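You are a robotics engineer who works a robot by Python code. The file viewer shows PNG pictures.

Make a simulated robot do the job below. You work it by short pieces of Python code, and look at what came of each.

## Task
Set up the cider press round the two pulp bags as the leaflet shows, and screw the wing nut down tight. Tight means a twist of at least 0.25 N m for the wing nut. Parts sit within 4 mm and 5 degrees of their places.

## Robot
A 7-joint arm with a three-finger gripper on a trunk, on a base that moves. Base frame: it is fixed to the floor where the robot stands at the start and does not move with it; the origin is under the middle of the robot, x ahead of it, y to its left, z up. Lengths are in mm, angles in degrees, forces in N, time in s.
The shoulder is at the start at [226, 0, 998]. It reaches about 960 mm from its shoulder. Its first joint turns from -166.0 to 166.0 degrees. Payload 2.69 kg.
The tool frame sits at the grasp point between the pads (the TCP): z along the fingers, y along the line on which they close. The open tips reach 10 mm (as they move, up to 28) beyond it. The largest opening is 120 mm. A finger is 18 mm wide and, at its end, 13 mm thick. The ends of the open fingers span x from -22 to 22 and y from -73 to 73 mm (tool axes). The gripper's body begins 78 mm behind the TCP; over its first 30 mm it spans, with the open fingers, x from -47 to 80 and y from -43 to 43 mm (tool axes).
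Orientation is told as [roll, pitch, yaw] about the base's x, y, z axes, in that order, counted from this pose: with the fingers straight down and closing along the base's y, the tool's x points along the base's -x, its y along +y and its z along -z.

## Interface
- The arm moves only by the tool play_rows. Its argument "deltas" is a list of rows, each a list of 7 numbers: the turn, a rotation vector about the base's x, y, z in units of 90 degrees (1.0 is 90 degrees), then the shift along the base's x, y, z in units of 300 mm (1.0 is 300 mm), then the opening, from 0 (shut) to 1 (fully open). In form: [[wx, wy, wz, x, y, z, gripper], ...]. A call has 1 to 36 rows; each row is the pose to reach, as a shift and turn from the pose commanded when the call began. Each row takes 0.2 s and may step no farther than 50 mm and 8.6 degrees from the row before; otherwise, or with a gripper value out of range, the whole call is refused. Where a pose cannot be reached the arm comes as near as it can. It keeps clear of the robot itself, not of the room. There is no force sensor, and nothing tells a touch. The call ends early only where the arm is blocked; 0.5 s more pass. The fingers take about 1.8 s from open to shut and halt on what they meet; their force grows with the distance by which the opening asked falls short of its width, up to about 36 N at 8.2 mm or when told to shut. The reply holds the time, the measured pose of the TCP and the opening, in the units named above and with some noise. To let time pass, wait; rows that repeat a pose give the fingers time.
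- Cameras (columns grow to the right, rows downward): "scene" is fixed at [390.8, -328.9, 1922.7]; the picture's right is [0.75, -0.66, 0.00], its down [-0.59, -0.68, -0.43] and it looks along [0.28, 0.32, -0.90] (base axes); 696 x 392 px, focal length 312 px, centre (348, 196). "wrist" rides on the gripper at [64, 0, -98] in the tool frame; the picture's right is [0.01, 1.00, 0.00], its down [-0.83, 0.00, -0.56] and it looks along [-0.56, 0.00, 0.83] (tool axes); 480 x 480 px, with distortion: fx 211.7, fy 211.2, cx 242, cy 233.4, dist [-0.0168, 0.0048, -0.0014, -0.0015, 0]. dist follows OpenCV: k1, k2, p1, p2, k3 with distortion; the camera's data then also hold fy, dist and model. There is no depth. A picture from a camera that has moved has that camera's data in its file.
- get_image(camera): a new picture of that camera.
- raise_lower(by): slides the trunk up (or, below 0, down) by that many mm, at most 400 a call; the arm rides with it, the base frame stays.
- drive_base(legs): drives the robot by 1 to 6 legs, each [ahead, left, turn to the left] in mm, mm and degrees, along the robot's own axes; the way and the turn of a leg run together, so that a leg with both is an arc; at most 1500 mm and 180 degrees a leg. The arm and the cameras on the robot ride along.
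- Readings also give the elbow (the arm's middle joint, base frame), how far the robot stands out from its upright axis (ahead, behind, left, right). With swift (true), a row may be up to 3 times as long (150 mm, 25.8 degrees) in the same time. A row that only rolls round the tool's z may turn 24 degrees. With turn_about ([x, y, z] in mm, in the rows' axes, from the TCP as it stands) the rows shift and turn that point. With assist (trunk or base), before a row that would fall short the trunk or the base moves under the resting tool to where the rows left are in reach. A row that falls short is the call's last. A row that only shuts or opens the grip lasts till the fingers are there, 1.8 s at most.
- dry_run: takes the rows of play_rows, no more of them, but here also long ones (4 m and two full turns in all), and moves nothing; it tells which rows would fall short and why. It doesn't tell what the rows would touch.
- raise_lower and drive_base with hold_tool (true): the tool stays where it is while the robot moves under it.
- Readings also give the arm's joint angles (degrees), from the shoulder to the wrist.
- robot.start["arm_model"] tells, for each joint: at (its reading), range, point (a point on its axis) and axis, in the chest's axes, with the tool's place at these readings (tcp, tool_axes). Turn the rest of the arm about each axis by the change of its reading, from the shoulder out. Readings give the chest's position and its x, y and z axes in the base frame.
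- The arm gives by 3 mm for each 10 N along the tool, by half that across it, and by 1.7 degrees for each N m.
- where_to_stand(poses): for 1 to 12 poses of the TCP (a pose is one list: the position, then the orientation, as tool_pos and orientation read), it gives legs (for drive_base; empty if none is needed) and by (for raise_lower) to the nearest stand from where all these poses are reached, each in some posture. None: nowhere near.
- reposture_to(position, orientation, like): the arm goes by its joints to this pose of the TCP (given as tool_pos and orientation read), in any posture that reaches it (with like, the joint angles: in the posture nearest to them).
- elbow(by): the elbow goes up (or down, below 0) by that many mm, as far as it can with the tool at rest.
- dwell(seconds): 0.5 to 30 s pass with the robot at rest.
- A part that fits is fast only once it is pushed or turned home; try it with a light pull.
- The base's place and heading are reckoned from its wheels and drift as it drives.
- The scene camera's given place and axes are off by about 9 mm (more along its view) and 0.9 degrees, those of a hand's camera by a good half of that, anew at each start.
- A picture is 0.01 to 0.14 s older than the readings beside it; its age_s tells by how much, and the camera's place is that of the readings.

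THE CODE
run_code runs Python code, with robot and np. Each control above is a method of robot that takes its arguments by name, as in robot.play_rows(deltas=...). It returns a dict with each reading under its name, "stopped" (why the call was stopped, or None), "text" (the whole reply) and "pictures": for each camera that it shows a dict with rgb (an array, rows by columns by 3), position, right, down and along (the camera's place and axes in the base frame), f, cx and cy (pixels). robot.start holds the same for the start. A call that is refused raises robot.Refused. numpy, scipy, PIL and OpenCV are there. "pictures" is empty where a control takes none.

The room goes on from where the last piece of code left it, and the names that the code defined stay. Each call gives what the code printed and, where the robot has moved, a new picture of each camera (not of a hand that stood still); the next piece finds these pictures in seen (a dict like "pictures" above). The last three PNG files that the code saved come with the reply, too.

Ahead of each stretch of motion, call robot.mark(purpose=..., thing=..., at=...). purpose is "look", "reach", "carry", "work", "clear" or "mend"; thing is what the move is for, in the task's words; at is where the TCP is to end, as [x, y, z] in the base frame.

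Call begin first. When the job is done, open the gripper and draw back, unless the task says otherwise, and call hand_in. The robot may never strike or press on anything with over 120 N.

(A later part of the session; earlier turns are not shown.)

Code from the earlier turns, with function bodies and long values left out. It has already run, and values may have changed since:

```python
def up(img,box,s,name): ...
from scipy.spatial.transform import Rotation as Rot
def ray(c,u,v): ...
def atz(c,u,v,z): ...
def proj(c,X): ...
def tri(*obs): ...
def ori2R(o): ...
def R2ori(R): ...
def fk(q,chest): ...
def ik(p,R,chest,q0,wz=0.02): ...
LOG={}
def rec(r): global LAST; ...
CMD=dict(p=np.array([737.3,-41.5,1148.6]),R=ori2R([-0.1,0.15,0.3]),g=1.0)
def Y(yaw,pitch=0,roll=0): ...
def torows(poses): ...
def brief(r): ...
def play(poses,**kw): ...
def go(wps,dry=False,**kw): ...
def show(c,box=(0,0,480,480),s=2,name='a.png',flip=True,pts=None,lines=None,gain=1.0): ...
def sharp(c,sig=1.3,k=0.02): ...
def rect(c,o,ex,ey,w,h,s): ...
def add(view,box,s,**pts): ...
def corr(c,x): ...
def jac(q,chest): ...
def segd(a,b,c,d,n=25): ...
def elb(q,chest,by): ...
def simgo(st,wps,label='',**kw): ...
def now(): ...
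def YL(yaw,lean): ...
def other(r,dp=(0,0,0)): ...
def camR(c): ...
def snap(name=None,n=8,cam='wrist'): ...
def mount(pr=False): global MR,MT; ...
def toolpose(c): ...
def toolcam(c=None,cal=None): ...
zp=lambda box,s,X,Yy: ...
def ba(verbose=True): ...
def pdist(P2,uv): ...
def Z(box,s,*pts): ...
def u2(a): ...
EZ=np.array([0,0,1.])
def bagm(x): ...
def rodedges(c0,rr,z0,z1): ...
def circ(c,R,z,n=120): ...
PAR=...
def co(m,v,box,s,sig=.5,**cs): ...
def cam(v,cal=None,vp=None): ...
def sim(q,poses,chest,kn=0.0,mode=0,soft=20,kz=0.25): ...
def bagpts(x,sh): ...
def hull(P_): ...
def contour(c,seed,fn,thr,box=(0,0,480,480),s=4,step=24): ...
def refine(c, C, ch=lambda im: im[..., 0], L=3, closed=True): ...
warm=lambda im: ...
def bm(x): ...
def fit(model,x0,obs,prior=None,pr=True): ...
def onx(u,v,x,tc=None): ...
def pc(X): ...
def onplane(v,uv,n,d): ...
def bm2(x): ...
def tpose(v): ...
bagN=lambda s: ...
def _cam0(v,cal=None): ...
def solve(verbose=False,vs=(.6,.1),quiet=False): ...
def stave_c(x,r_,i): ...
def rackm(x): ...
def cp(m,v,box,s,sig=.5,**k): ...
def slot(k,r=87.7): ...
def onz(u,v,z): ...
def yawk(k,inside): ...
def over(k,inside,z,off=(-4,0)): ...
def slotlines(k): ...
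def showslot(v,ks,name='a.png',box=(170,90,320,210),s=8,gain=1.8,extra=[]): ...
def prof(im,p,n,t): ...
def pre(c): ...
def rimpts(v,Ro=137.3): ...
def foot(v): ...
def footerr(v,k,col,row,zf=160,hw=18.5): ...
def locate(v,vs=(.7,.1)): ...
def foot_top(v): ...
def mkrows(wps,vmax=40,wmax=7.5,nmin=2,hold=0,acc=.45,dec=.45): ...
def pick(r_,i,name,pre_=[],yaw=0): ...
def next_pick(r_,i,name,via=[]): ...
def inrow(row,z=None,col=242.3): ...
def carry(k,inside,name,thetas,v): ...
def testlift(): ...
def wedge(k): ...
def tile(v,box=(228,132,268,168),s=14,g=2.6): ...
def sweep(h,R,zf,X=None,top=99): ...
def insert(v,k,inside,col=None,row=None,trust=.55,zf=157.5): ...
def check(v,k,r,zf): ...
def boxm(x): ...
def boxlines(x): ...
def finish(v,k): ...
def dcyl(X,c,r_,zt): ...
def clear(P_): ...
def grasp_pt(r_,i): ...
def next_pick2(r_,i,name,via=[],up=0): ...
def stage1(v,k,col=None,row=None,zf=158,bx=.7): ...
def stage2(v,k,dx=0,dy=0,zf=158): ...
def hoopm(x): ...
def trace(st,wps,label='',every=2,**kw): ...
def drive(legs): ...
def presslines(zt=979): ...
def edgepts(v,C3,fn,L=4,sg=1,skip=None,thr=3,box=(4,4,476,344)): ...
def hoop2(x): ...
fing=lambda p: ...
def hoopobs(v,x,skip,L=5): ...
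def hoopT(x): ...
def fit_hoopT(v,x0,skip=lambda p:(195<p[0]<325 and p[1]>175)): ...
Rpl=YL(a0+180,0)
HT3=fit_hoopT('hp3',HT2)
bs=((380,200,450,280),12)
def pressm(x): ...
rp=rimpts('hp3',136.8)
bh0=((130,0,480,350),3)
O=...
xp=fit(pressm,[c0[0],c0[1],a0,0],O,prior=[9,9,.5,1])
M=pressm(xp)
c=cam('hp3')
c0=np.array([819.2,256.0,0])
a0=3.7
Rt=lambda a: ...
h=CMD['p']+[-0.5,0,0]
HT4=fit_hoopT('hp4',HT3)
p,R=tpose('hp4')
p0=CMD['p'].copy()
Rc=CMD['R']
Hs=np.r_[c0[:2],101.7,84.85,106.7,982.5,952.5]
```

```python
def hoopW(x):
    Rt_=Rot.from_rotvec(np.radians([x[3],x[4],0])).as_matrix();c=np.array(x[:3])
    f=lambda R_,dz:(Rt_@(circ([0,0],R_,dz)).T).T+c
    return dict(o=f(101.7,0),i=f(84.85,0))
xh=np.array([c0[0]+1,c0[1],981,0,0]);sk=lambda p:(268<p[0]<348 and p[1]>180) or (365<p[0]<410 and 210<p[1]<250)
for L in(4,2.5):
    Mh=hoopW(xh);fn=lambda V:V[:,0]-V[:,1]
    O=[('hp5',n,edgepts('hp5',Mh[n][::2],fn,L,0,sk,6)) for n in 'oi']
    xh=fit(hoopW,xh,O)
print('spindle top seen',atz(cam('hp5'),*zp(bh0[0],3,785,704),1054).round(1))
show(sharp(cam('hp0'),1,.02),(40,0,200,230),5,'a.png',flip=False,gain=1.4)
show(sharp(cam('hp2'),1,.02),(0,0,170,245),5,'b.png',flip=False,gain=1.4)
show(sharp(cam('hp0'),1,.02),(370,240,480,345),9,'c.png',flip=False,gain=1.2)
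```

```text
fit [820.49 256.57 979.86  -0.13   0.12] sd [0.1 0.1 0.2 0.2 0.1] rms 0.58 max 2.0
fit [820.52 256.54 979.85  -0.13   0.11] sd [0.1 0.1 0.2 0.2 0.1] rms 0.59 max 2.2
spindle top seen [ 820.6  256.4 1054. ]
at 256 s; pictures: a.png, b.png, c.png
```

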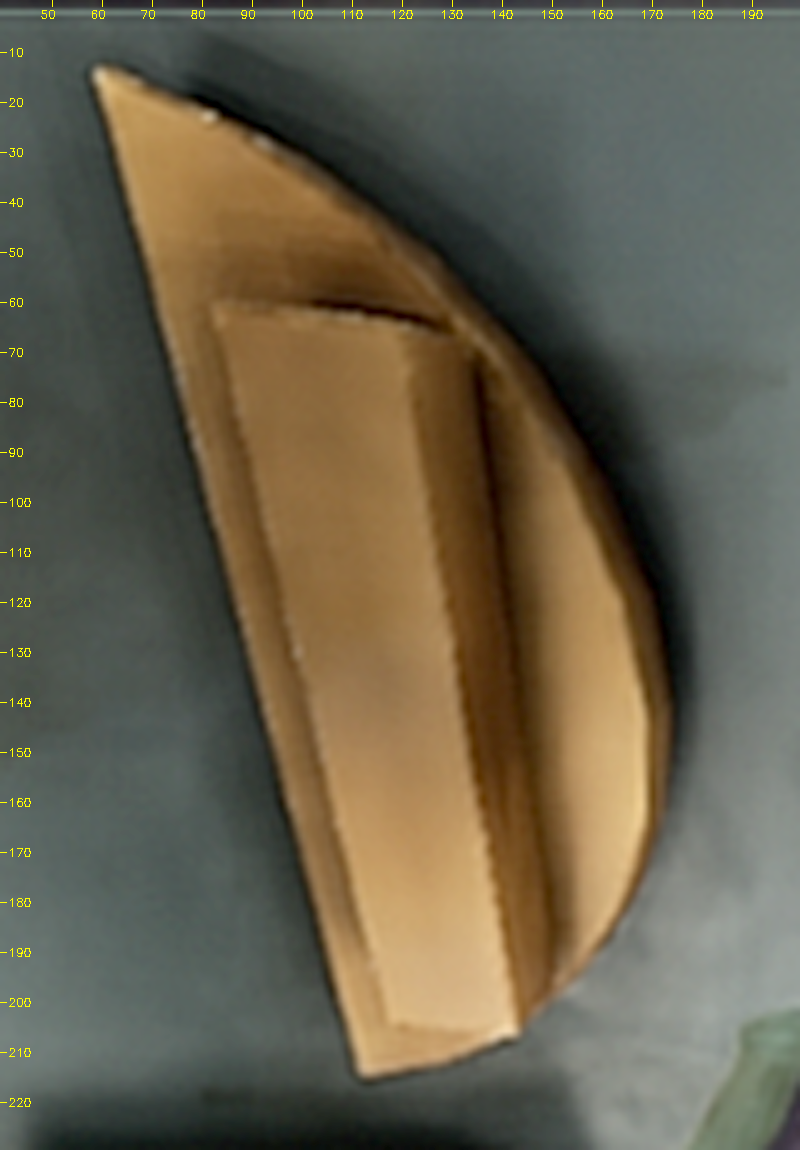

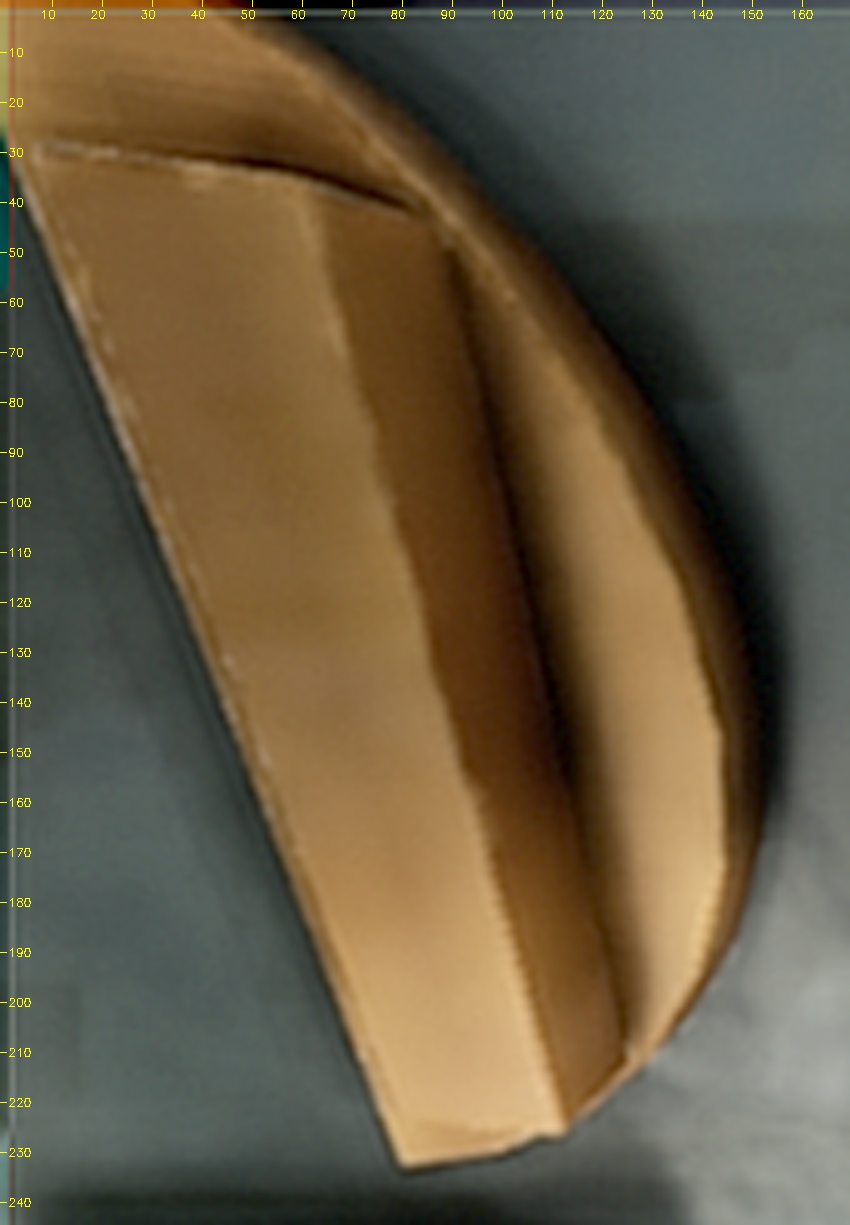

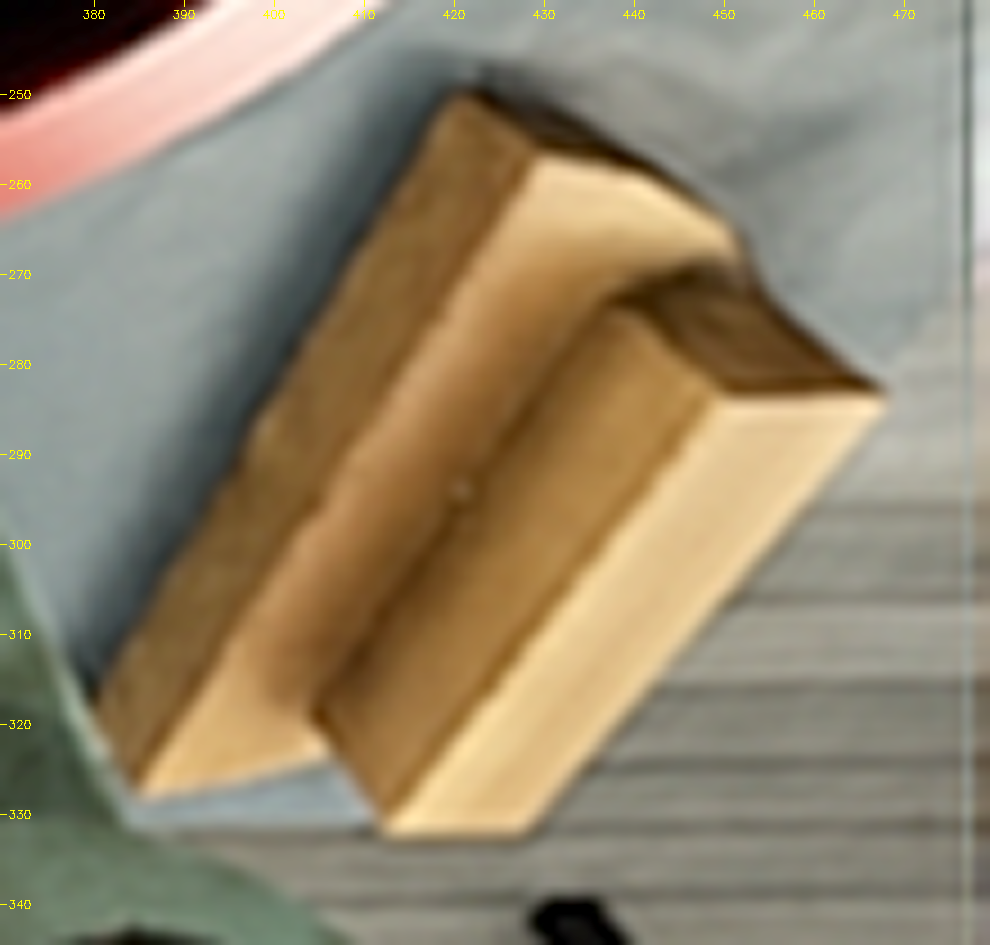

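```python
def platem1(pos,sh,pre_=''):
    # pos: centre of the circle x,y, direction of the curved side; sh: R,d,e,L,W,z0,z1,z2
    R_,d,e,L,W,z0,z1,z2=sh;c=np.array([pos[0],pos[1],0]);n=u2(pos[2]);t=u2(pos[2]+90);M={}
    ha=np.degrees(np.arccos(d/R_));arc=np.array([c+R_*u2(pos[2]+a) for a in np.linspace(-ha,ha,41)])
    M['at']=arc+z1*EZ;M['ab']=arc+z0*EZ;M['Pt+']=M['at'][-1];M['Pt-']=M['at'][0];M['Pb+']=M['ab'][-1];M['Pb-']=M['ab'][0]
    M['ft']=np.linspace(M['at'][0],M['at'][-1],12);M['fb']=np.linspace(M['ab'][0],M['ab'][-1],12)
    for s,ss in(('i',-1),('o',1)):
        for h_,z in(('t',z2),('b',z1)):
            for k,sk_ in(('+',1),('-',-1)): M['r'+h_+s+k]=c+(e+ss*W/2)*n+sk_*L/2*t+z*EZ
            M['r'+h_+s]=np.linspace(M['r'+h_+s+'-'],M['r'+h_+s+'+'],10)
    for k in '+-': M['rt'+k]=np.linspace(M['rti'+k],M['rto'+k],4)
    return {pre_+k:v for k,v in M.items()}
def platem(x): return {**platem1(x[:3],x[6:],'1'),**platem1(x[3:6],x[6:],'2')}
A_=((40,0,200,230),5);B_=((0,0,170,245),5);C_=((370,240,480,345),9)
PO=[('hp0','1Pt+',zp(*A_,91,66)),('hp0','1Pt-',zp(*A_,360,1082)),('hp0','1ft',Z(*A_,(143,260),(218,560),(300,860))),
('hp0','1rti+',zp(*A_,213,305)),('hp0','1rto+',zp(*A_,402,320)),('hp0','1rti-',zp(*A_,392,1024)),('hp0','1rto-',zp(*A_,520,1035)),('hp0','1rti',Z(*A_,(250,460),(298,650),(345,840))),('hp0','1rto',Z(*A_,(425,450),(455,650),(490,850))),
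('hp0','1rbo',Z(*A_,(482,400),(515,650),(548,900))),('hp0','1at',Z(*A_,(260,142),(400,258),(555,450),(620,595),(648,730),(640,830),(585,950),(450,1064))),('hp0','1ab',Z(*A_,(440,275),(540,385),(620,510),(668,670))),
('hp2','1Pt-',zp(*B_,400,1168)),('hp2','1rti+',zp(*B_,33,148)),('hp2','1rto+',zp(*B_,312,180)),('hp2','1rto-',zp(*B_,566,1134)),('hp2','1rto',Z(*B_,(360,360),(430,630),(500,890))),('hp2','1rbo',Z(*B_,(470,310),(540,630),(600,930))),('hp2','1rbo-',zp(*B_,626,1057)),
('hp2','1at',Z(*B_,(310,70),(510,290),(600,420),(680,590),(724,760),(720,900),(660,1040),(500,1154))),('hp2','1ab',Z(*B_,(450,170),(580,310),(690,480),(755,660))),('hp2','1ft',Z(*B_,(100,380),(200,640),(310,930))),
('hp0','2Pb+',zp(*C_,460,88)),('hp0','2Pt+',zp(*C_,535,155)),('hp0','2Pt-',zp(*C_,135,800)),('hp0','2fb',Z(*C_,(340,290),(160,585))),('hp0','2rti+',zp(*C_,722,397)),('hp0','2rto+',zp(*C_,890,393)),('hp0','2rti-',zp(*C_,378,838)),('hp0','2rto-',zp(*C_,530,838)),('hp0','2rbi+',zp(*C_,612,297)),('hp0','2rbi-',zp(*C_,313,712)),('hp0','2at',Z(*C_,(640,177),(725,228),(260,775)))]
xP=fit(platem,[927,-10,-92,738,-385,-110,78,10,37,100,24,739,755,783],PO,prior=[99]*11+[1,99,99])
Mp=platem(xP);Lp=[v for v in Mp.values() if v.ndim==2]
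show(sharp(cam('hp0'),1,.02),A_[0],4,'a.png',flip=False,gain=1.4,lines=Lp)
show(sharp(cam('hp0'),1,.02),C_[0],7,'b.png',flip=False,gain=1.2,lines=Lp)
show(sharp(cam('s5'),1,.02),(345,150,480,330),6,'c.png',flip=False,gain=1.2,lines=Lp)
```

```text
fit [ 927.54   -7.42  -91.86  739.24 -387.75  -85.21   77.84   11.56   44.7   103.69   23.69  738.45  754.53  776.28] sd [0.2 0.5 0.1 0.8 0.9 0.3 0.3 0.3 0.4 0.5 0.2 0.7 0.6 0.5] rms 0.69 max 2.6
at 256 s; pictures: a.png, b.png, c.png
```

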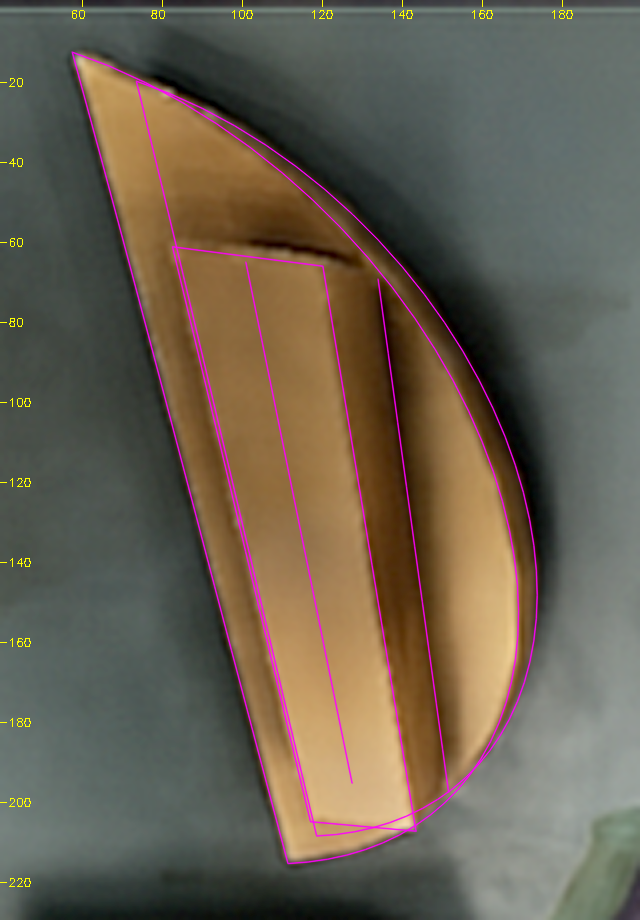

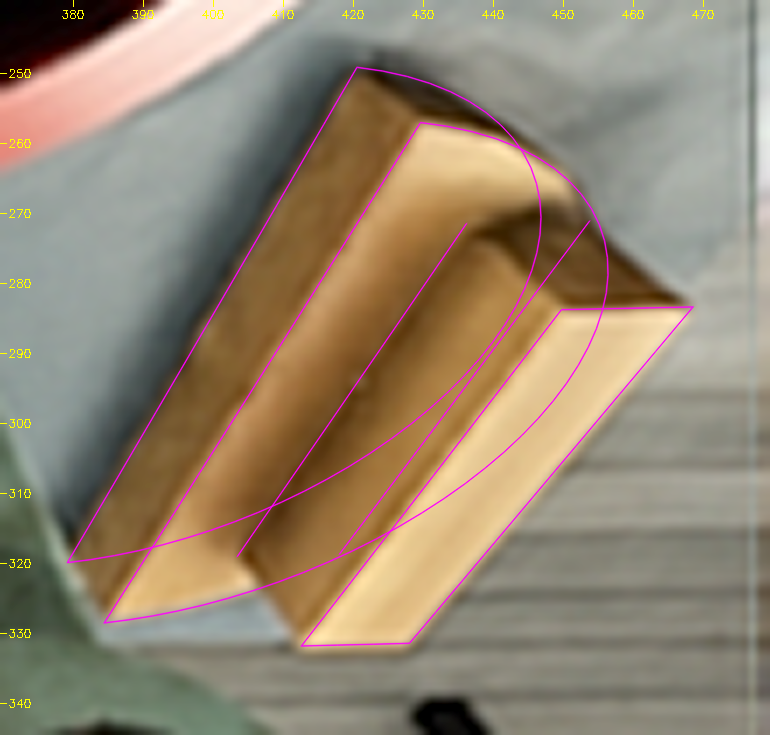

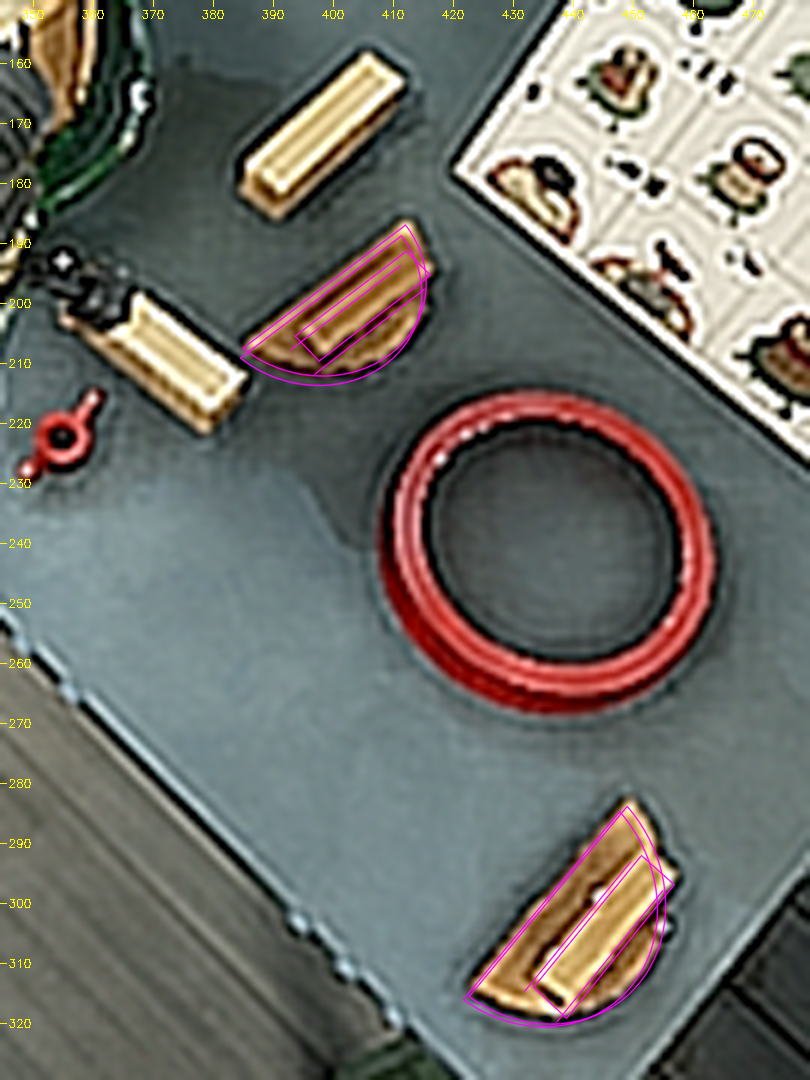

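```python
for v in('h1','g1','p1','p2','p3','p4','h2','g2','q1','q2'):
    p,R=tpose(v);print(v,p.round(0),R2ori(R).round(0),LOG[v].get('width'))
tc=toolcam('dv1');L=[]
for x_,sg in((9,-1),(22,1)):
    for y_ in range(10,51,10): L.append(np.array([[x_,sg*y_,z] for z in np.linspace(-78,28,20)]))
    for z in(-78,-70,-60,-50,-40,-26,0,27): L.append(np.array([[x_,sg*y_,z] for y_ in np.linspace(10,50,8)]))
show(sharp(tc,1,.02),(60,170,460,400),3,'a.png',flip=False,gain=1.5,lines=L)
show(sharp(tc,1,.02),(60,170,460,400),3,'b.png',flip=False,gain=1.5)
```

```text
h1 [1088.  225.  914.] [  0. -30.  92.] None
g1 [1090.  267.  835.] [  0. -30.  93.] 86.6
p1 [867. 191. 961.] [  -0.  -30. -176.] 0.1
p2 [866. 198. 936.] [  -0.  -40. -176.] 58.5
p3 [863. 219. 891.] [  -0.  -40. -176.] 58.5
p4 [917. 222. 971.] [  -0.  -40. -176.] 78.0
h2 [1199.  223.  879.] [ 0. 40. 92.] 83.2
g2 [1203.  182.  821.] [-0. 40. 92.] 58.3
q1 [856. 320. 935.] [-0. 39.  4.] 58.3
q2 [858. 301. 890.] [-0. 40.  3.] 58.3
at 256 s; pictures: a.png, b.png
```

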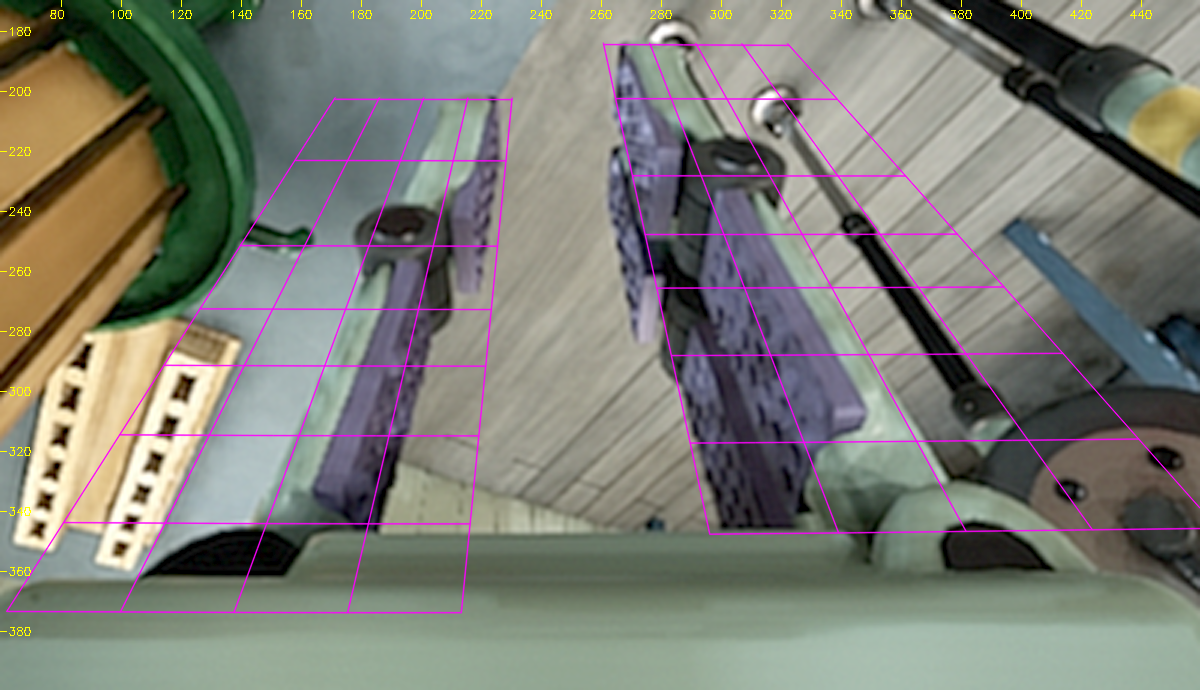

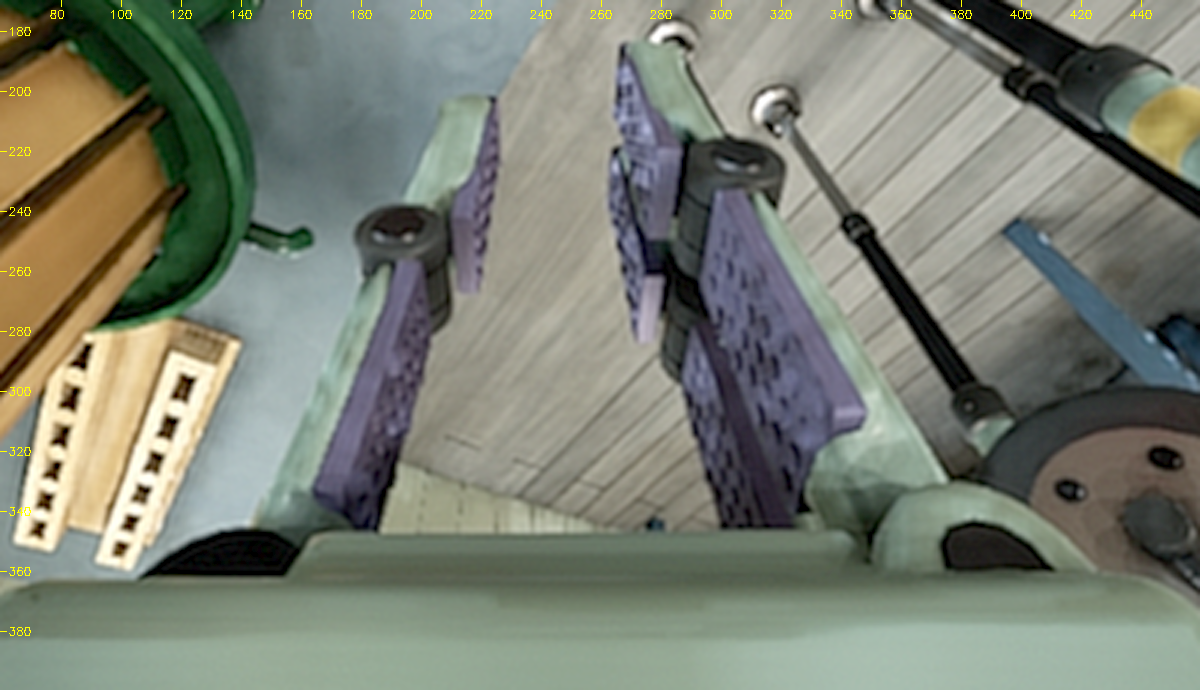

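```python
def gcloud(w):
    P_=[];T=[]
    def box(x0,x1,y0,y1,z0,z1,tag,s=3):
        g_=np.array(np.meshgrid(*[np.linspace(a,b,max(2,int(abs(b-a)/s)+1)) for a,b in((x0,x1),(y0,y1),(z0,z1))])).reshape(3,-1).T;P_.append(g_);T.extend([tag]*len(g_))
    def cyl(x0,x1,y,z,r_,tag):
        g_=np.array([[x,y+r_*np.cos(a),z+r_*np.sin(a)] for x in np.linspace(x0,x1,7) for a in np.linspace(0,6.283,17)]);P_.append(g_);T.extend([tag]*len(g_))
    ky=w/2+10.5;kz=-80+np.sqrt(56.5**2-(ky-33)**2)
    for sg,xs in((-1,[(-9,9)]),(1,[(-22,-4),(4,22)])):
        for x0,x1 in xs:
            box(x0,x1,sg*w/2,sg*(w/2+13),kz,kz+51.5,'tip');cyl(x0-1.5,x1+1.5,sg*ky,kz,8,'knuckle');cyl(x0-3,x1+3,sg*33,-80,10,'basej')
            for f in np.linspace(0,1,14): cyl(x0,x1,sg*(ky+(33-ky)*f),kz+(-80-kz)*f,5,'prox')
    box(-47,80,-43,43,-108,-82,'body',4);box(-50,50,-50,50,-235,-108,'wrist',8)
    return np.vstack(P_),np.array(T)
def d_spindle(X): return dcyl(X,c0,9.8,1054.5)
def d_basket(X):
    q=X-c0;ang=(np.degrees(np.arctan2(q[:,1],q[:,0]))-a0+15)%30-15;r_=np.hypot(q[:,0],q[:,1]);rp_=r_*np.cos(np.radians(ang))
    dr=np.maximum(80.5-rp_,r_-107);dz=X[:,2]-981.5
    return np.where((dr<0)|(dz<0),np.maximum(dr,dz),np.hypot(dr,dz))
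def evalgrip(lean,off,side,w=31,depth=None,ztop=952):
    # plate on the right bag (curved side a0-90); side=+1: pair inside
    yaw=a0+(0 if side>0 else 180);R=YL(yaw,lean);dep=depth or min(19,20.5-22*abs(np.sin(np.radians(lean))))
    bd=-R[:,2].copy();bd[2]=0;bd=bd/np.linalg.norm(bd) if abs(lean)>0 else u2(a0)
    tip=c0+44.7*u2(a0-90)+off*bd+(ztop-dep)*EZ;p=tip-27*R[:,2];G,T=gcloud(w);X=p+G@R.T
    ds,db=d_spindle(X),d_basket(X)
    return round(ds.min(),1),T[ds.argmin()],round(db.min(),1),T[db.argmin()],round(dep,1)
for side in(1,-1):
    for lean in(-40,-30,-20,20,30,40):
        print(side,lean,[(off,)+tuple(map(str,evalgrip(lean,off,side)[:4])) for off in(-20,-10,0,10,20)])
```

```text
1 -40 [(-20, '0.9', 'knuckle', '1.2', 'body'), (-10, '1.8', 'knuckle', '-3.0', 'knuckle'), (0, '6.4', 'tip', '-5.9', 'knuckle'), (10, '6.4', 'tip', '-7.9', 'knuckle'), (20, '6.6', 'tip', '-9.6', 'tip')]
1 -30 [(-20, '-1.6', 'body', '1.8', 'knuckle'), (-10, '1.0', 'knuckle', '0.1', 'knuckle'), (0, '2.1', 'knuckle', '-2.8', 'knuckle'), (10, '6.4', 'tip', '-5.0', 'knuckle'), (20, '6.4', 'tip', '-7.3', 'tip')]
1 -20 [(-20, '-8.0', 'basej', '2.4', 'knuckle'), (-10, '-6.8', 'basej', '2.4', 'knuckle'), (0, '-1.2', 'body', '-0.2', 'knuckle'), (10, '1.2', 'body', '-3.3', 'knuckle'), (20, '4.6', 'body', '-5.1', 'knuckle')]
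1 20 [(-20, '-8.0', 'basej', '2.4', 'knuckle'), (-10, '-6.8', 'basej', '2.4', 'knuckle'), (0, '-1.3', 'body', '-0.2', 'knuckle'), (10, '1.0', 'body', '-3.3', 'knuckle'), (20, '4.5', 'body', '-5.1', 'knuckle')]
1 30 [(-20, '-1.8', 'body', '1.8', 'knuckle'), (-10, '1.0', 'knuckle', '0.1', 'knuckle'), (0, '2.1', 'knuckle', '-2.8', 'knuckle'), (10, '6.4', 'tip', '-5.0', 'knuckle'), (20, '6.4', 'tip', '-7.3', 'tip')]
1 40 [(-20, '0.9', 'knuckle', '1.5', 'knuckle'), (-10, '1.8', 'knuckle', '-3.0', 'knuckle'), (0, '6.4', 'tip', '-5.9', 'knuckle'), (10, '6.4', 'tip', '-7.9', 'knuckle'), (20, '6.6', 'tip', '-9.6', 'tip')]
-1 -40 [(-20, '1.8', 'knuckle', '-3.6', 'prox'), (-10, '6.4', 'tip', '-8.5', 'knuckle'), (0, '6.4', 'tip', '-11.9', 'knuckle'), (10, '6.6', 'tip', '-12.8', 'knuckle'), (20, '10.8', 'tip', '-12.6', 'tip')]
-1 -30 [(-20, '-1.6', 'body', '-2.6', 'tip'), (-10, '2.2', 'body', '-5.6', 'knuckle'), (0, '6.4', 'tip', '-9.3', 'knuckle'), (10, '6.5', 'tip', '-11.5', 'knuckle'), (20, '10.3', 'tip', '-12.4', 'tip')]
-1 -20 [(-20, '-6.8', 'body', '-3.3', 'tip'), (-10, '-4.0', 'body', '-2.4', 'knuckle'), (0, '-1.2', 'body', '-5.5', 'knuckle'), (10, '1.2', 'body', '-8.0', 'knuckle'), (20, '4.6', 'body', '-10.4', 'tip')]
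-1 20 [(-20, '-6.7', 'body', '-3.3', 'tip'), (-10, '-3.9', 'body', '-2.4', 'knuckle'), (0, '-1.3', 'body', '-5.5', 'knuckle'), (10, '1.0', 'body', '-8.0', 'knuckle'), (20, '4.5', 'body', '-10.4', 'tip')]
-1 30 [(-20, '-1.8', 'body', '-2.6', 'tip'), (-10, '2.2', 'body', '-5.6', 'knuckle'), (0, '6.4', 'tip', '-9.3', 'knuckle'), (10, '6.5', 'tip', '-11.5', 'knuckle'), (20, '10.3', 'tip', '-12.4', 'tip')]
-1 40 [(-20, '1.8', 'knuckle', '-3.6', 'prox'), (-10, '6.4', 'tip', '-8.5', 'knuckle'), (0, '6.4', 'tip', '-11.9', 'knuckle'), (10, '6.6', 'tip', '-12.8', 'knuckle'), (20, '10.8', 'tip', '-12.6', 'tip')]
at 256 s; pictures: none, as the robot has not moved
```

```python
def evalg(lean,off,w,dep,ztop=952,yaw=None,dirn=None):
    R=YL(a0 if yaw is None else yaw,lean);bd=-R[:,2].copy();bd[2]=0;bd=bd/np.linalg.norm(bd)
    tip=c0+44.7*u2(a0-90 if dirn is None else dirn)+off*bd+(ztop-dep)*EZ;p=tip-27*R[:,2];G,T=gcloud(w);X=p+G@R.T
    ds,db=d_spindle(X),d_basket(X);m=(T=='body')|(T=='wrist')
    return round(ds[~m].min(),1),round(ds[m].min(),1),round(db[~m].min(),1),round(db[m].min(),1)
for lean in(20,25,30,35):
    dmax=20.5-22*np.sin(np.radians(lean))
    for dep in sorted({round(dmax,1),9}):
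        if dep<=dmax+.1: print(lean,dep,[(off,tuple(float(a) for a in evalg(lean,off,27.5,dep))) for off in(-18,-12,-6,0,6,12)])
```

```text
20 9 [(-18, (-7.0, -3.9, 5.2, 47.9)), (-12, (-6.0, -1.8, 5.2, 47.9)), (-6, (-3.5, 0.1, 5.2, 47.9)), (0, (1.8, 1.5, 3.2, 47.9)), (6, (2.7, 3.0, 0.7, 47.9)), (12, (4.7, 5.2, -0.3, 47.9))]
20 13.0 [(-18, (-7.8, -6.7, 4.1, 43.9)), (-12, (-7.3, -5.3, 4.1, 43.9)), (-6, (-3.5, -3.4, 3.8, 43.9)), (0, (1.8, -1.3, 1.2, 43.9)), (6, (2.7, 0.3, -0.9, 43.9)), (12, (4.7, 1.7, -2.8, 43.9))]
25 9 [(-18, (-6.0, -2.1, 4.2, 40.4)), (-12, (-0.9, 0.2, 4.2, 40.4)), (-6, (2.7, 2.1, 2.6, 40.4)), (0, (2.7, 3.9, 0.7, 40.4)), (6, (4.2, 6.4, -1.5, 40.4)), (12, (7.3, 9.1, -1.9, 40.4))]
25 11.2 [(-18, (-6.0, -3.6, 3.8, 38.2)), (-12, (-0.9, -1.9, 3.8, 38.2)), (-6, (2.7, -0.1, 1.8, 38.2)), (0, (2.7, 1.9, -0.5, 38.2)), (6, (4.2, 4.7, -1.5, 38.2)), (12, (7.3, 7.0, -3.9, 38.2))]
30 9 [(-18, (1.5, 0.1, 3.6, 32.4)), (-12, (2.7, 2.4, 2.6, 32.4)), (-6, (2.7, 4.7, 0.6, 32.4)), (0, (3.7, 7.6, -2.1, 32.4)), (6, (6.5, 10.7, -3.0, 32.4)), (12, (8.2, 13.7, -4.3, 32.4))]
30 9.5 [(-18, (1.5, -0.1, 3.6, 31.9)), (-12, (2.7, 1.9, 2.5, 31.9)), (-6, (2.7, 4.2, 0.1, 31.9)), (0, (3.7, 7.2, -2.2, 31.9)), (6, (6.5, 10.3, -3.0, 31.9)), (12, (8.2, 13.2, -4.8, 31.9))]
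35 7.9 [(-18, (2.7, 3.1, 3.6, 24.9)), (-12, (2.7, 6.4, 0.9, 24.9)), (-6, (3.3, 9.6, -1.5, 24.9)), (0, (5.7, 13.0, -3.7, 24.9)), (6, (8.2, 16.4, -4.5, 24.9)), (12, (8.2, 19.9, -6.1, 25.6))]
at 256 s; pictures: none, as the robot has not moved
```

```python
c0=np.array([819.8,256.2,0]);PAR['press'][:2]=c0[:2]
BIAS=np.array([1.4,1.5,-2.0])
def handclear(poses,extra=None,w=None):
    out=[]
    for p,R,g in poses:
        G,T=gcloud(w or max(g*120,14));X=p+BIAS+G@R.T
        out.append((d_spindle(X).min(),d_basket(X).min(),X[:,2].min()))
    o=np.array(out);return o.min(0).round(1)
def plan(st,wps,label,w=None,**kw):
    sv=dict(CMD);CMD.update(p=st['p'],R=st['R'],g=st.get('g',1));poses=mkrows(wps,**kw);CMD.update(sv)
    s2=simgo(st,wps,label,**kw);print('    hand: spindle, basket, lowest z',handclear(poses,w=w));return s2
def plate_grip(pos,ztop,lean,off=-13,dep=9):
    R=YL(pos[2]+90,lean);bd=-R[:,2].copy();bd[2]=0;bd/=np.linalg.norm(bd)
    return np.array([pos[0],pos[1],0])+44.7*u2(pos[2])+off*bd+(ztop-dep)*EZ-27*R[:,2],R
g1,R1=plate_grip(xP[:3],776.3,-30);t1,Rt1=plate_grip([c0[0],c0[1],a0-90],952,-30)
print(g1,t1)
Wa=[(np.array([752,295,1060.]),YL(155,0),.3),(np.array([745,200,1055.]),YL(112,-4),.32),(np.array([800,60,975.]),YL(55,-15),.36),(g1-BIAS+[-22,4,62],R1,.4)]
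st=plan(now(),Wa,'to plate')
st=plan(st,[(g1-BIAS,R1,.36)],'down')
Wb=[(g1-BIAS+[-5,5,80],),(np.array([870,50,1000.]),),(t1-BIAS+[0,-40,88],Rt1),(t1-BIAS+[0,0,76],Rt1)]
st=plan(st,Wb,'carry',w=24,vmax=32)
st=plan(st,[(t1-BIAS,Rt1)],'set',w=27.5)
```

```text
[925.59041802 -52.08193837 790.6826859 ] [822.18563637 211.56090571 966.3826859 ]
to plate 27 rows q [-51.  99.  91. 117. 110.  73. 111.] elb [ 601.  265. 1083.] minclear 81 minelbz 1083 short 0.0 margin [79.  9. 56. 28. 54.  7. 61.]
    hand: spindle, basket, lowest z [ 32.4  20.9 817.5]
down 4 rows q [-48.  95.  97. 112. 117.  69. 111.] elb [ 617.  254. 1048.] minclear 45 minelbz 1048 short 0.0 margin [113.  25.  50.  31.  47.  43.  61.]
    hand: spindle, basket, lowest z [242.1 144.9 755.4]
carry 16 rows q [-86. 102.  63. 112.  85.  85. 146.] elb [ 404.  356. 1116.] minclear 50 minelbz 1054 short 0.0 margin [78. 18. 51. 31. 49. 30. 26.]
    hand: spindle, basket, lowest z [  9.9  26.1 767.3]
set 4 rows q [-88.  97.  70. 119.  92.  80. 143.] elb [ 395.  366. 1077.] minclear 49 minelbz 1077 short 0.0 margin [76. 23. 77. 28. 72. 31. 27.]
    hand: spindle, basket, lowest z [  1.8   3.1 931.7]
at 256 s; pictures: none, as the robot has not moved
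```

```python
robot.mark(purpose='reach',thing='half plate',at=g1.round().tolist())
r=go(Wa,wmax=8.2)
snap('a0',10);print((tpose('a0')[0]-CMD['p']).round(1))
show(sharp(cam('a0'),1,.02),(110,40,400,300),4,'a.png',flip=False,gain=1.4,lines=[v for k,v in Mp.items() if v.ndim==2 and k[0]=='1'])
show(sharp(cam('a0'),1,.02),(110,40,400,300),4,'b.png',flip=False,gain=1.4)
```

```text
t 262.0 pos [902.6, -49.4, 851.9] ori [0.2, -30.1, -2.0] w 47.9 q [-50.3, 98.0, 90.1, 116.6, 110.9, 73.9, 111.5] elb [601.9, 266.3, 1077.1] chestz 1023.9 stop None
  cmd [902.2 -49.6 854.7] [  0.  -30.   -1.9] err [ 0.4  0.2 -2.8]
[ 1.1  1.2 -2.1]
at 262 s; pictures: scene, wrist, a.png, b.png
```

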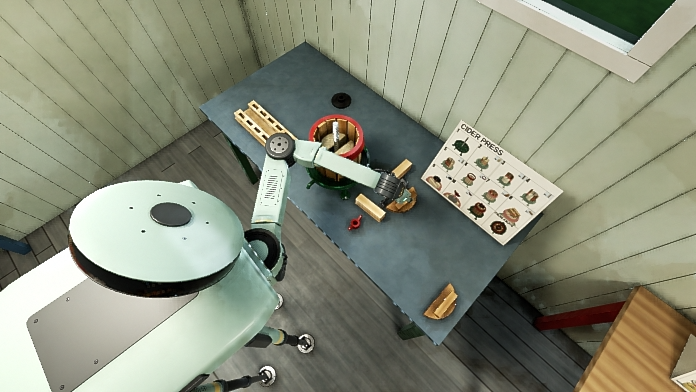

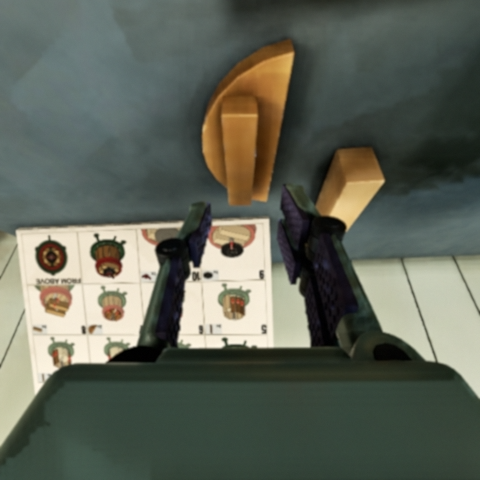

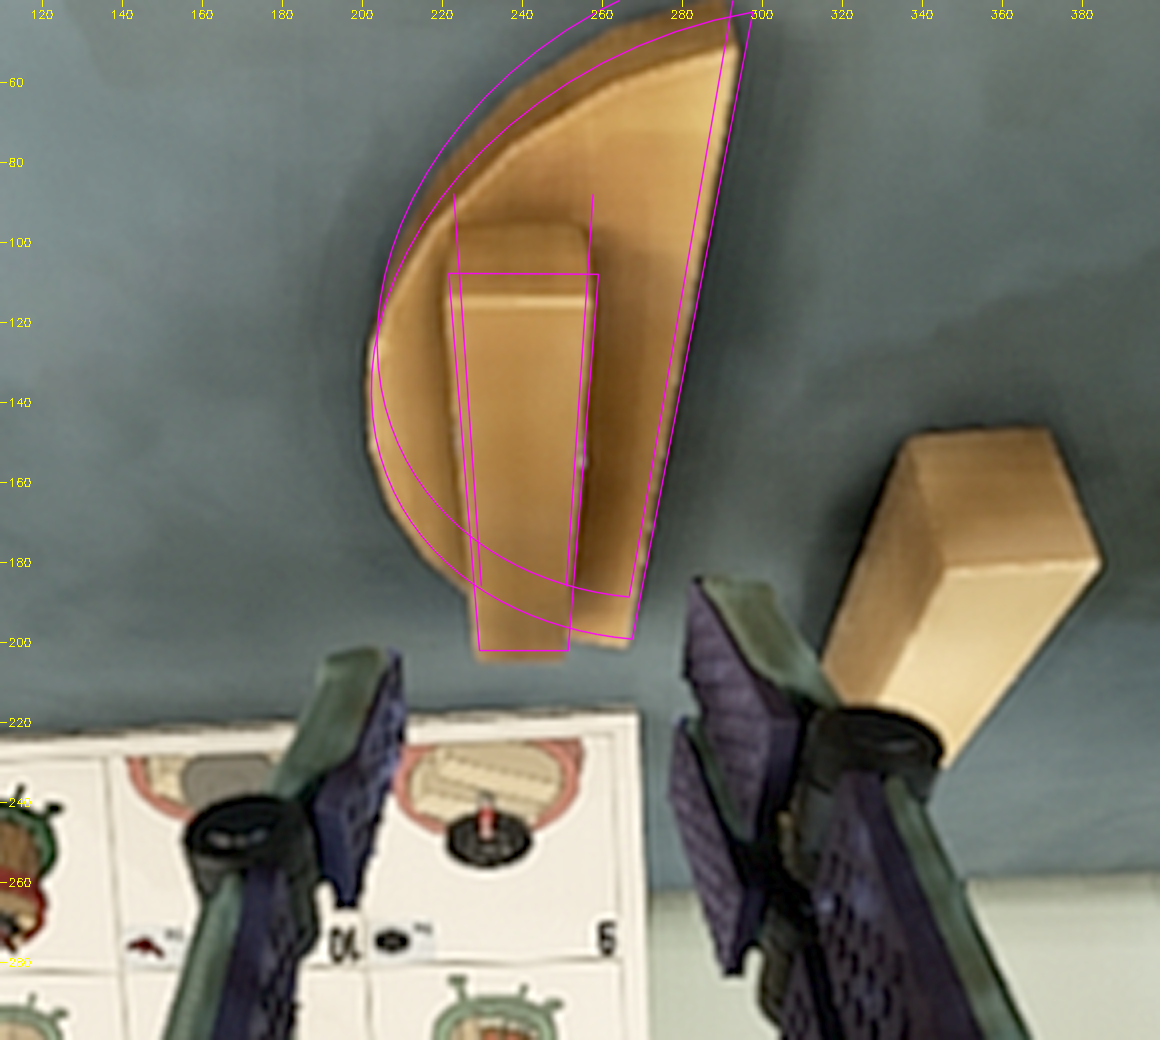

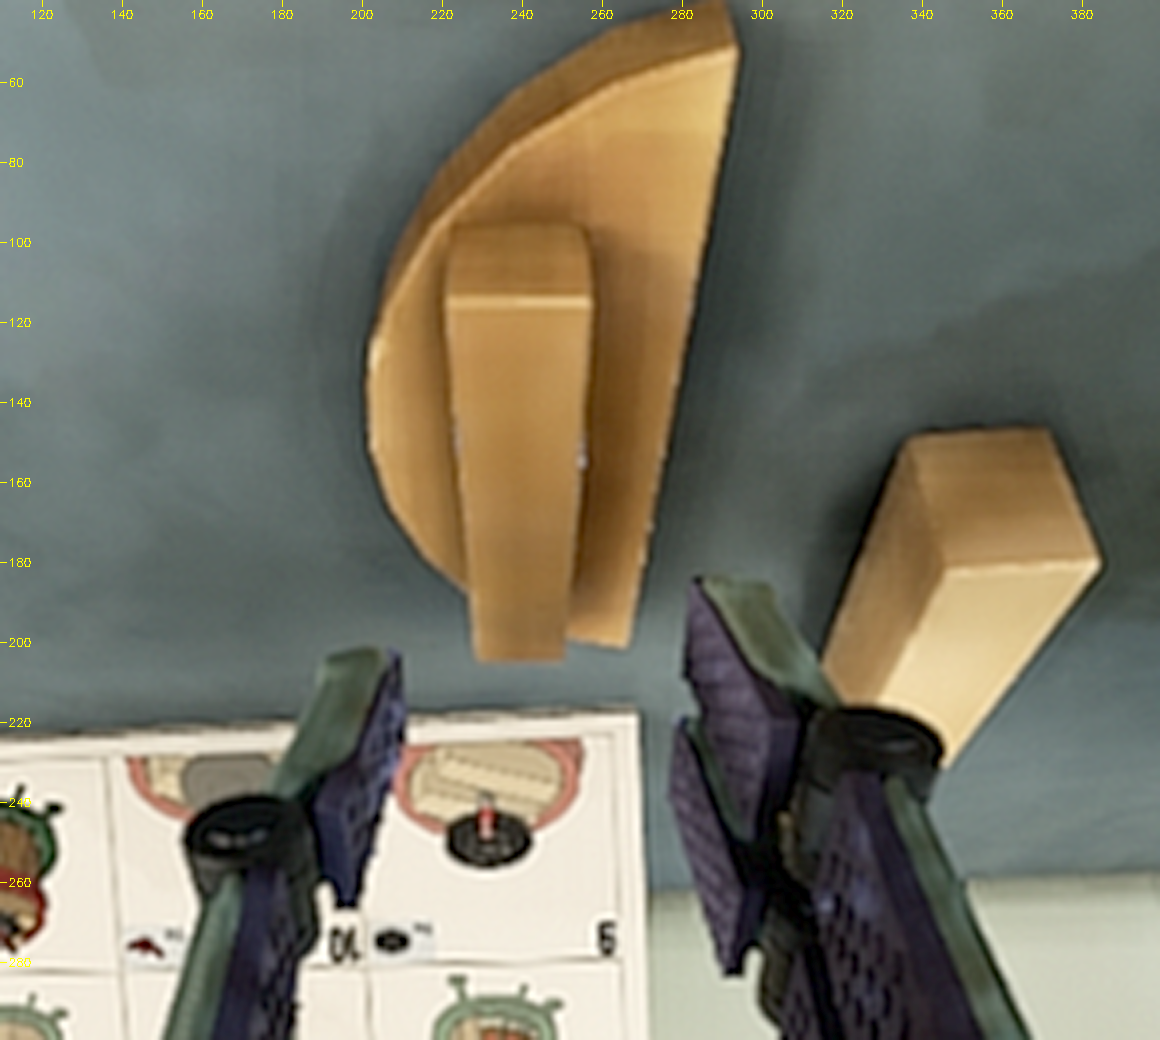

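```python
D_=((110,40,400,300),4)
PA=[('a0','1Pt-',zp(*D_,740,44)),('a0','1Pt+',zp(*D_,627,649)),('a0','1ft',Z(*D_,(711,200),(680,370),(650,530))),('a0','1rti-',zp(*D_,594,299)),('a0','1rto-',zp(*D_,444,299)),('a0','1rti+',zp(*D_,566,661)),('a0','1rto+',zp(*D_,475,661)),
('a0','1rbi-',zp(*D_,586,224)),('a0','1rbo-',zp(*D_,449,224)),('a0','1at',Z(*D_,(615,84),(515,147),(435,228),(385,310),(367,400),(382,490),(425,560),(590,642))),('a0','1ab',Z(*D_,(605,34),(512,96),(440,178)))]
xP2=fit(platem,xP,PO+PA,prior=[99]*11+[3,99,99])
xP3=fit(platem,xP2,PA,prior=[99,99,99,1,1,1]+[1]*5+[2,2,2])
def platem_s(x):
    M=platem(x[:14]);y=x[:14].copy();y[:2]+=x[14:16];M.update({'s'+k:v for k,v in platem(y).items()});return M
xP4=fit(platem_s,np.r_[xP2,0,0],PO+[(v,'s'+n,u_) for v,n,u_ in PA],prior=[99]*11+[3,99,99,99,99])
Mp=platem(xP2)
show(sharp(cam('a0'),1,.02),(190,30,310,215),5,'a.png',flip=False,gain=1.4,lines=[v for k,v in Mp.items() if v.ndim==2 and k[0]=='1'])
```

```text
fit [ 928.63  -10.1   -92.02  743.25 -384.21  -85.34   76.2    10.92   43.55  101.08   23.6   742.14  757.8   778.89] sd [0.1 0.3 0.1 0.4 0.5 0.3 0.2 0.3 0.3 0.2 0.2 0.5 0.2 0.2] rms 0.78 max 3.0
fit [ 928.68   -9.28  -91.8   743.25 -384.21  -85.34   76.7    11.48   43.71  101.3    23.72  743.1   758.59  779.15] sd [0.8 0.4 0.2 1.  1.  1.  0.5 0.5 0.5 0.7 0.3 1.1 1.  0.8] rms 0.31 max 1.0
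fit [ 927.58   -7.6   -91.87  739.62 -387.21  -85.18   77.88   11.66   44.67  103.39   23.8   738.9   755.    776.57    3.95   -0.99] sd [0.2 0.6 0.1 0.9 0.9 0.3 0.4 0.3 0.3 0.5 0.2 0.8 0.7 0.6 0.8 0.4] rms 0.66 max 2.8
at 262 s; pictures: a.png
```

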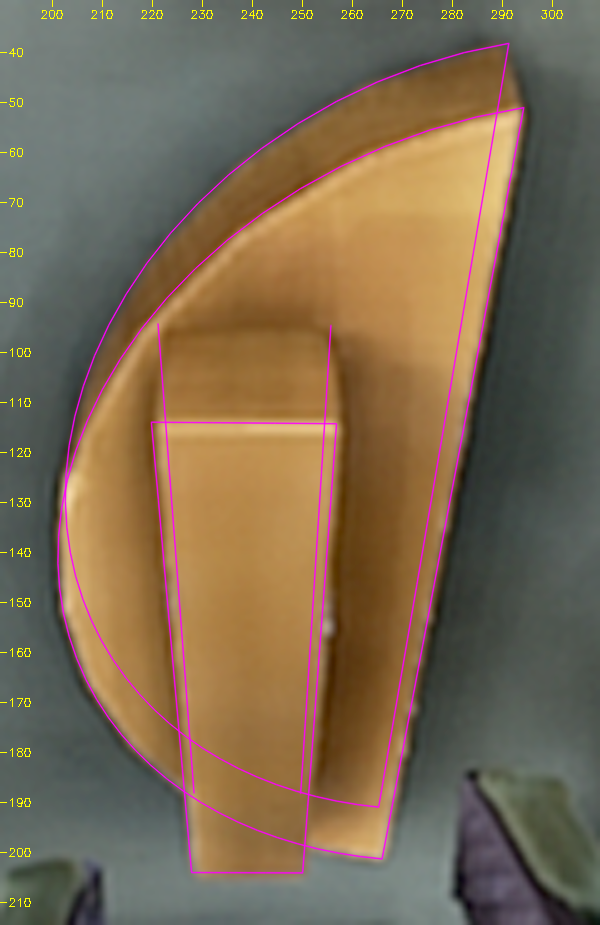

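```python
g1,R1=plate_grip([929.7,-9.0,-91.9],778,-30,dep=9.3)
bb=np.array([1.0,1.0,-2.2]);gc=g1-bb
r=play(mkrows([(gc+[-5,0,20],R1,.35),(gc,R1,.32)],vmax=26)+[(gc,R1,0.0)])
snap('a1',10);print((tpose('a1')[0]-CMD['p']).round(1),r['width'])
E_=((170,50,350,290),4)
show(sharp(cam('a1'),1,.02),E_[0],4,'a.png',flip=False,gain=1.4,lines=[v for k,v in Mp.items() if v.ndim==2 and k[0]=='1'])
show(sharp(cam('a1'),1,.02),E_[0],4,'b.png',flip=False,gain=1.4)
```

```text
t 264.2 pos [927.3, -55.2, 793.5] ori [0.4, -30.2, -1.9] w 24.2 q [-46.7, 93.9, 96.8, 111.5, 117.3, 69.8, 110.9] elb [621.8, 251.0, 1046.2] chestz 1023.9 stop None
  cmd [926.7 -54.7 794.3] [  0.  -30.   -1.9] err [ 0.6 -0.5 -0.8]
[ 0.7 -0.1 -0.5] 24.2
at 264 s; pictures: scene, wrist, a.png, b.png
```

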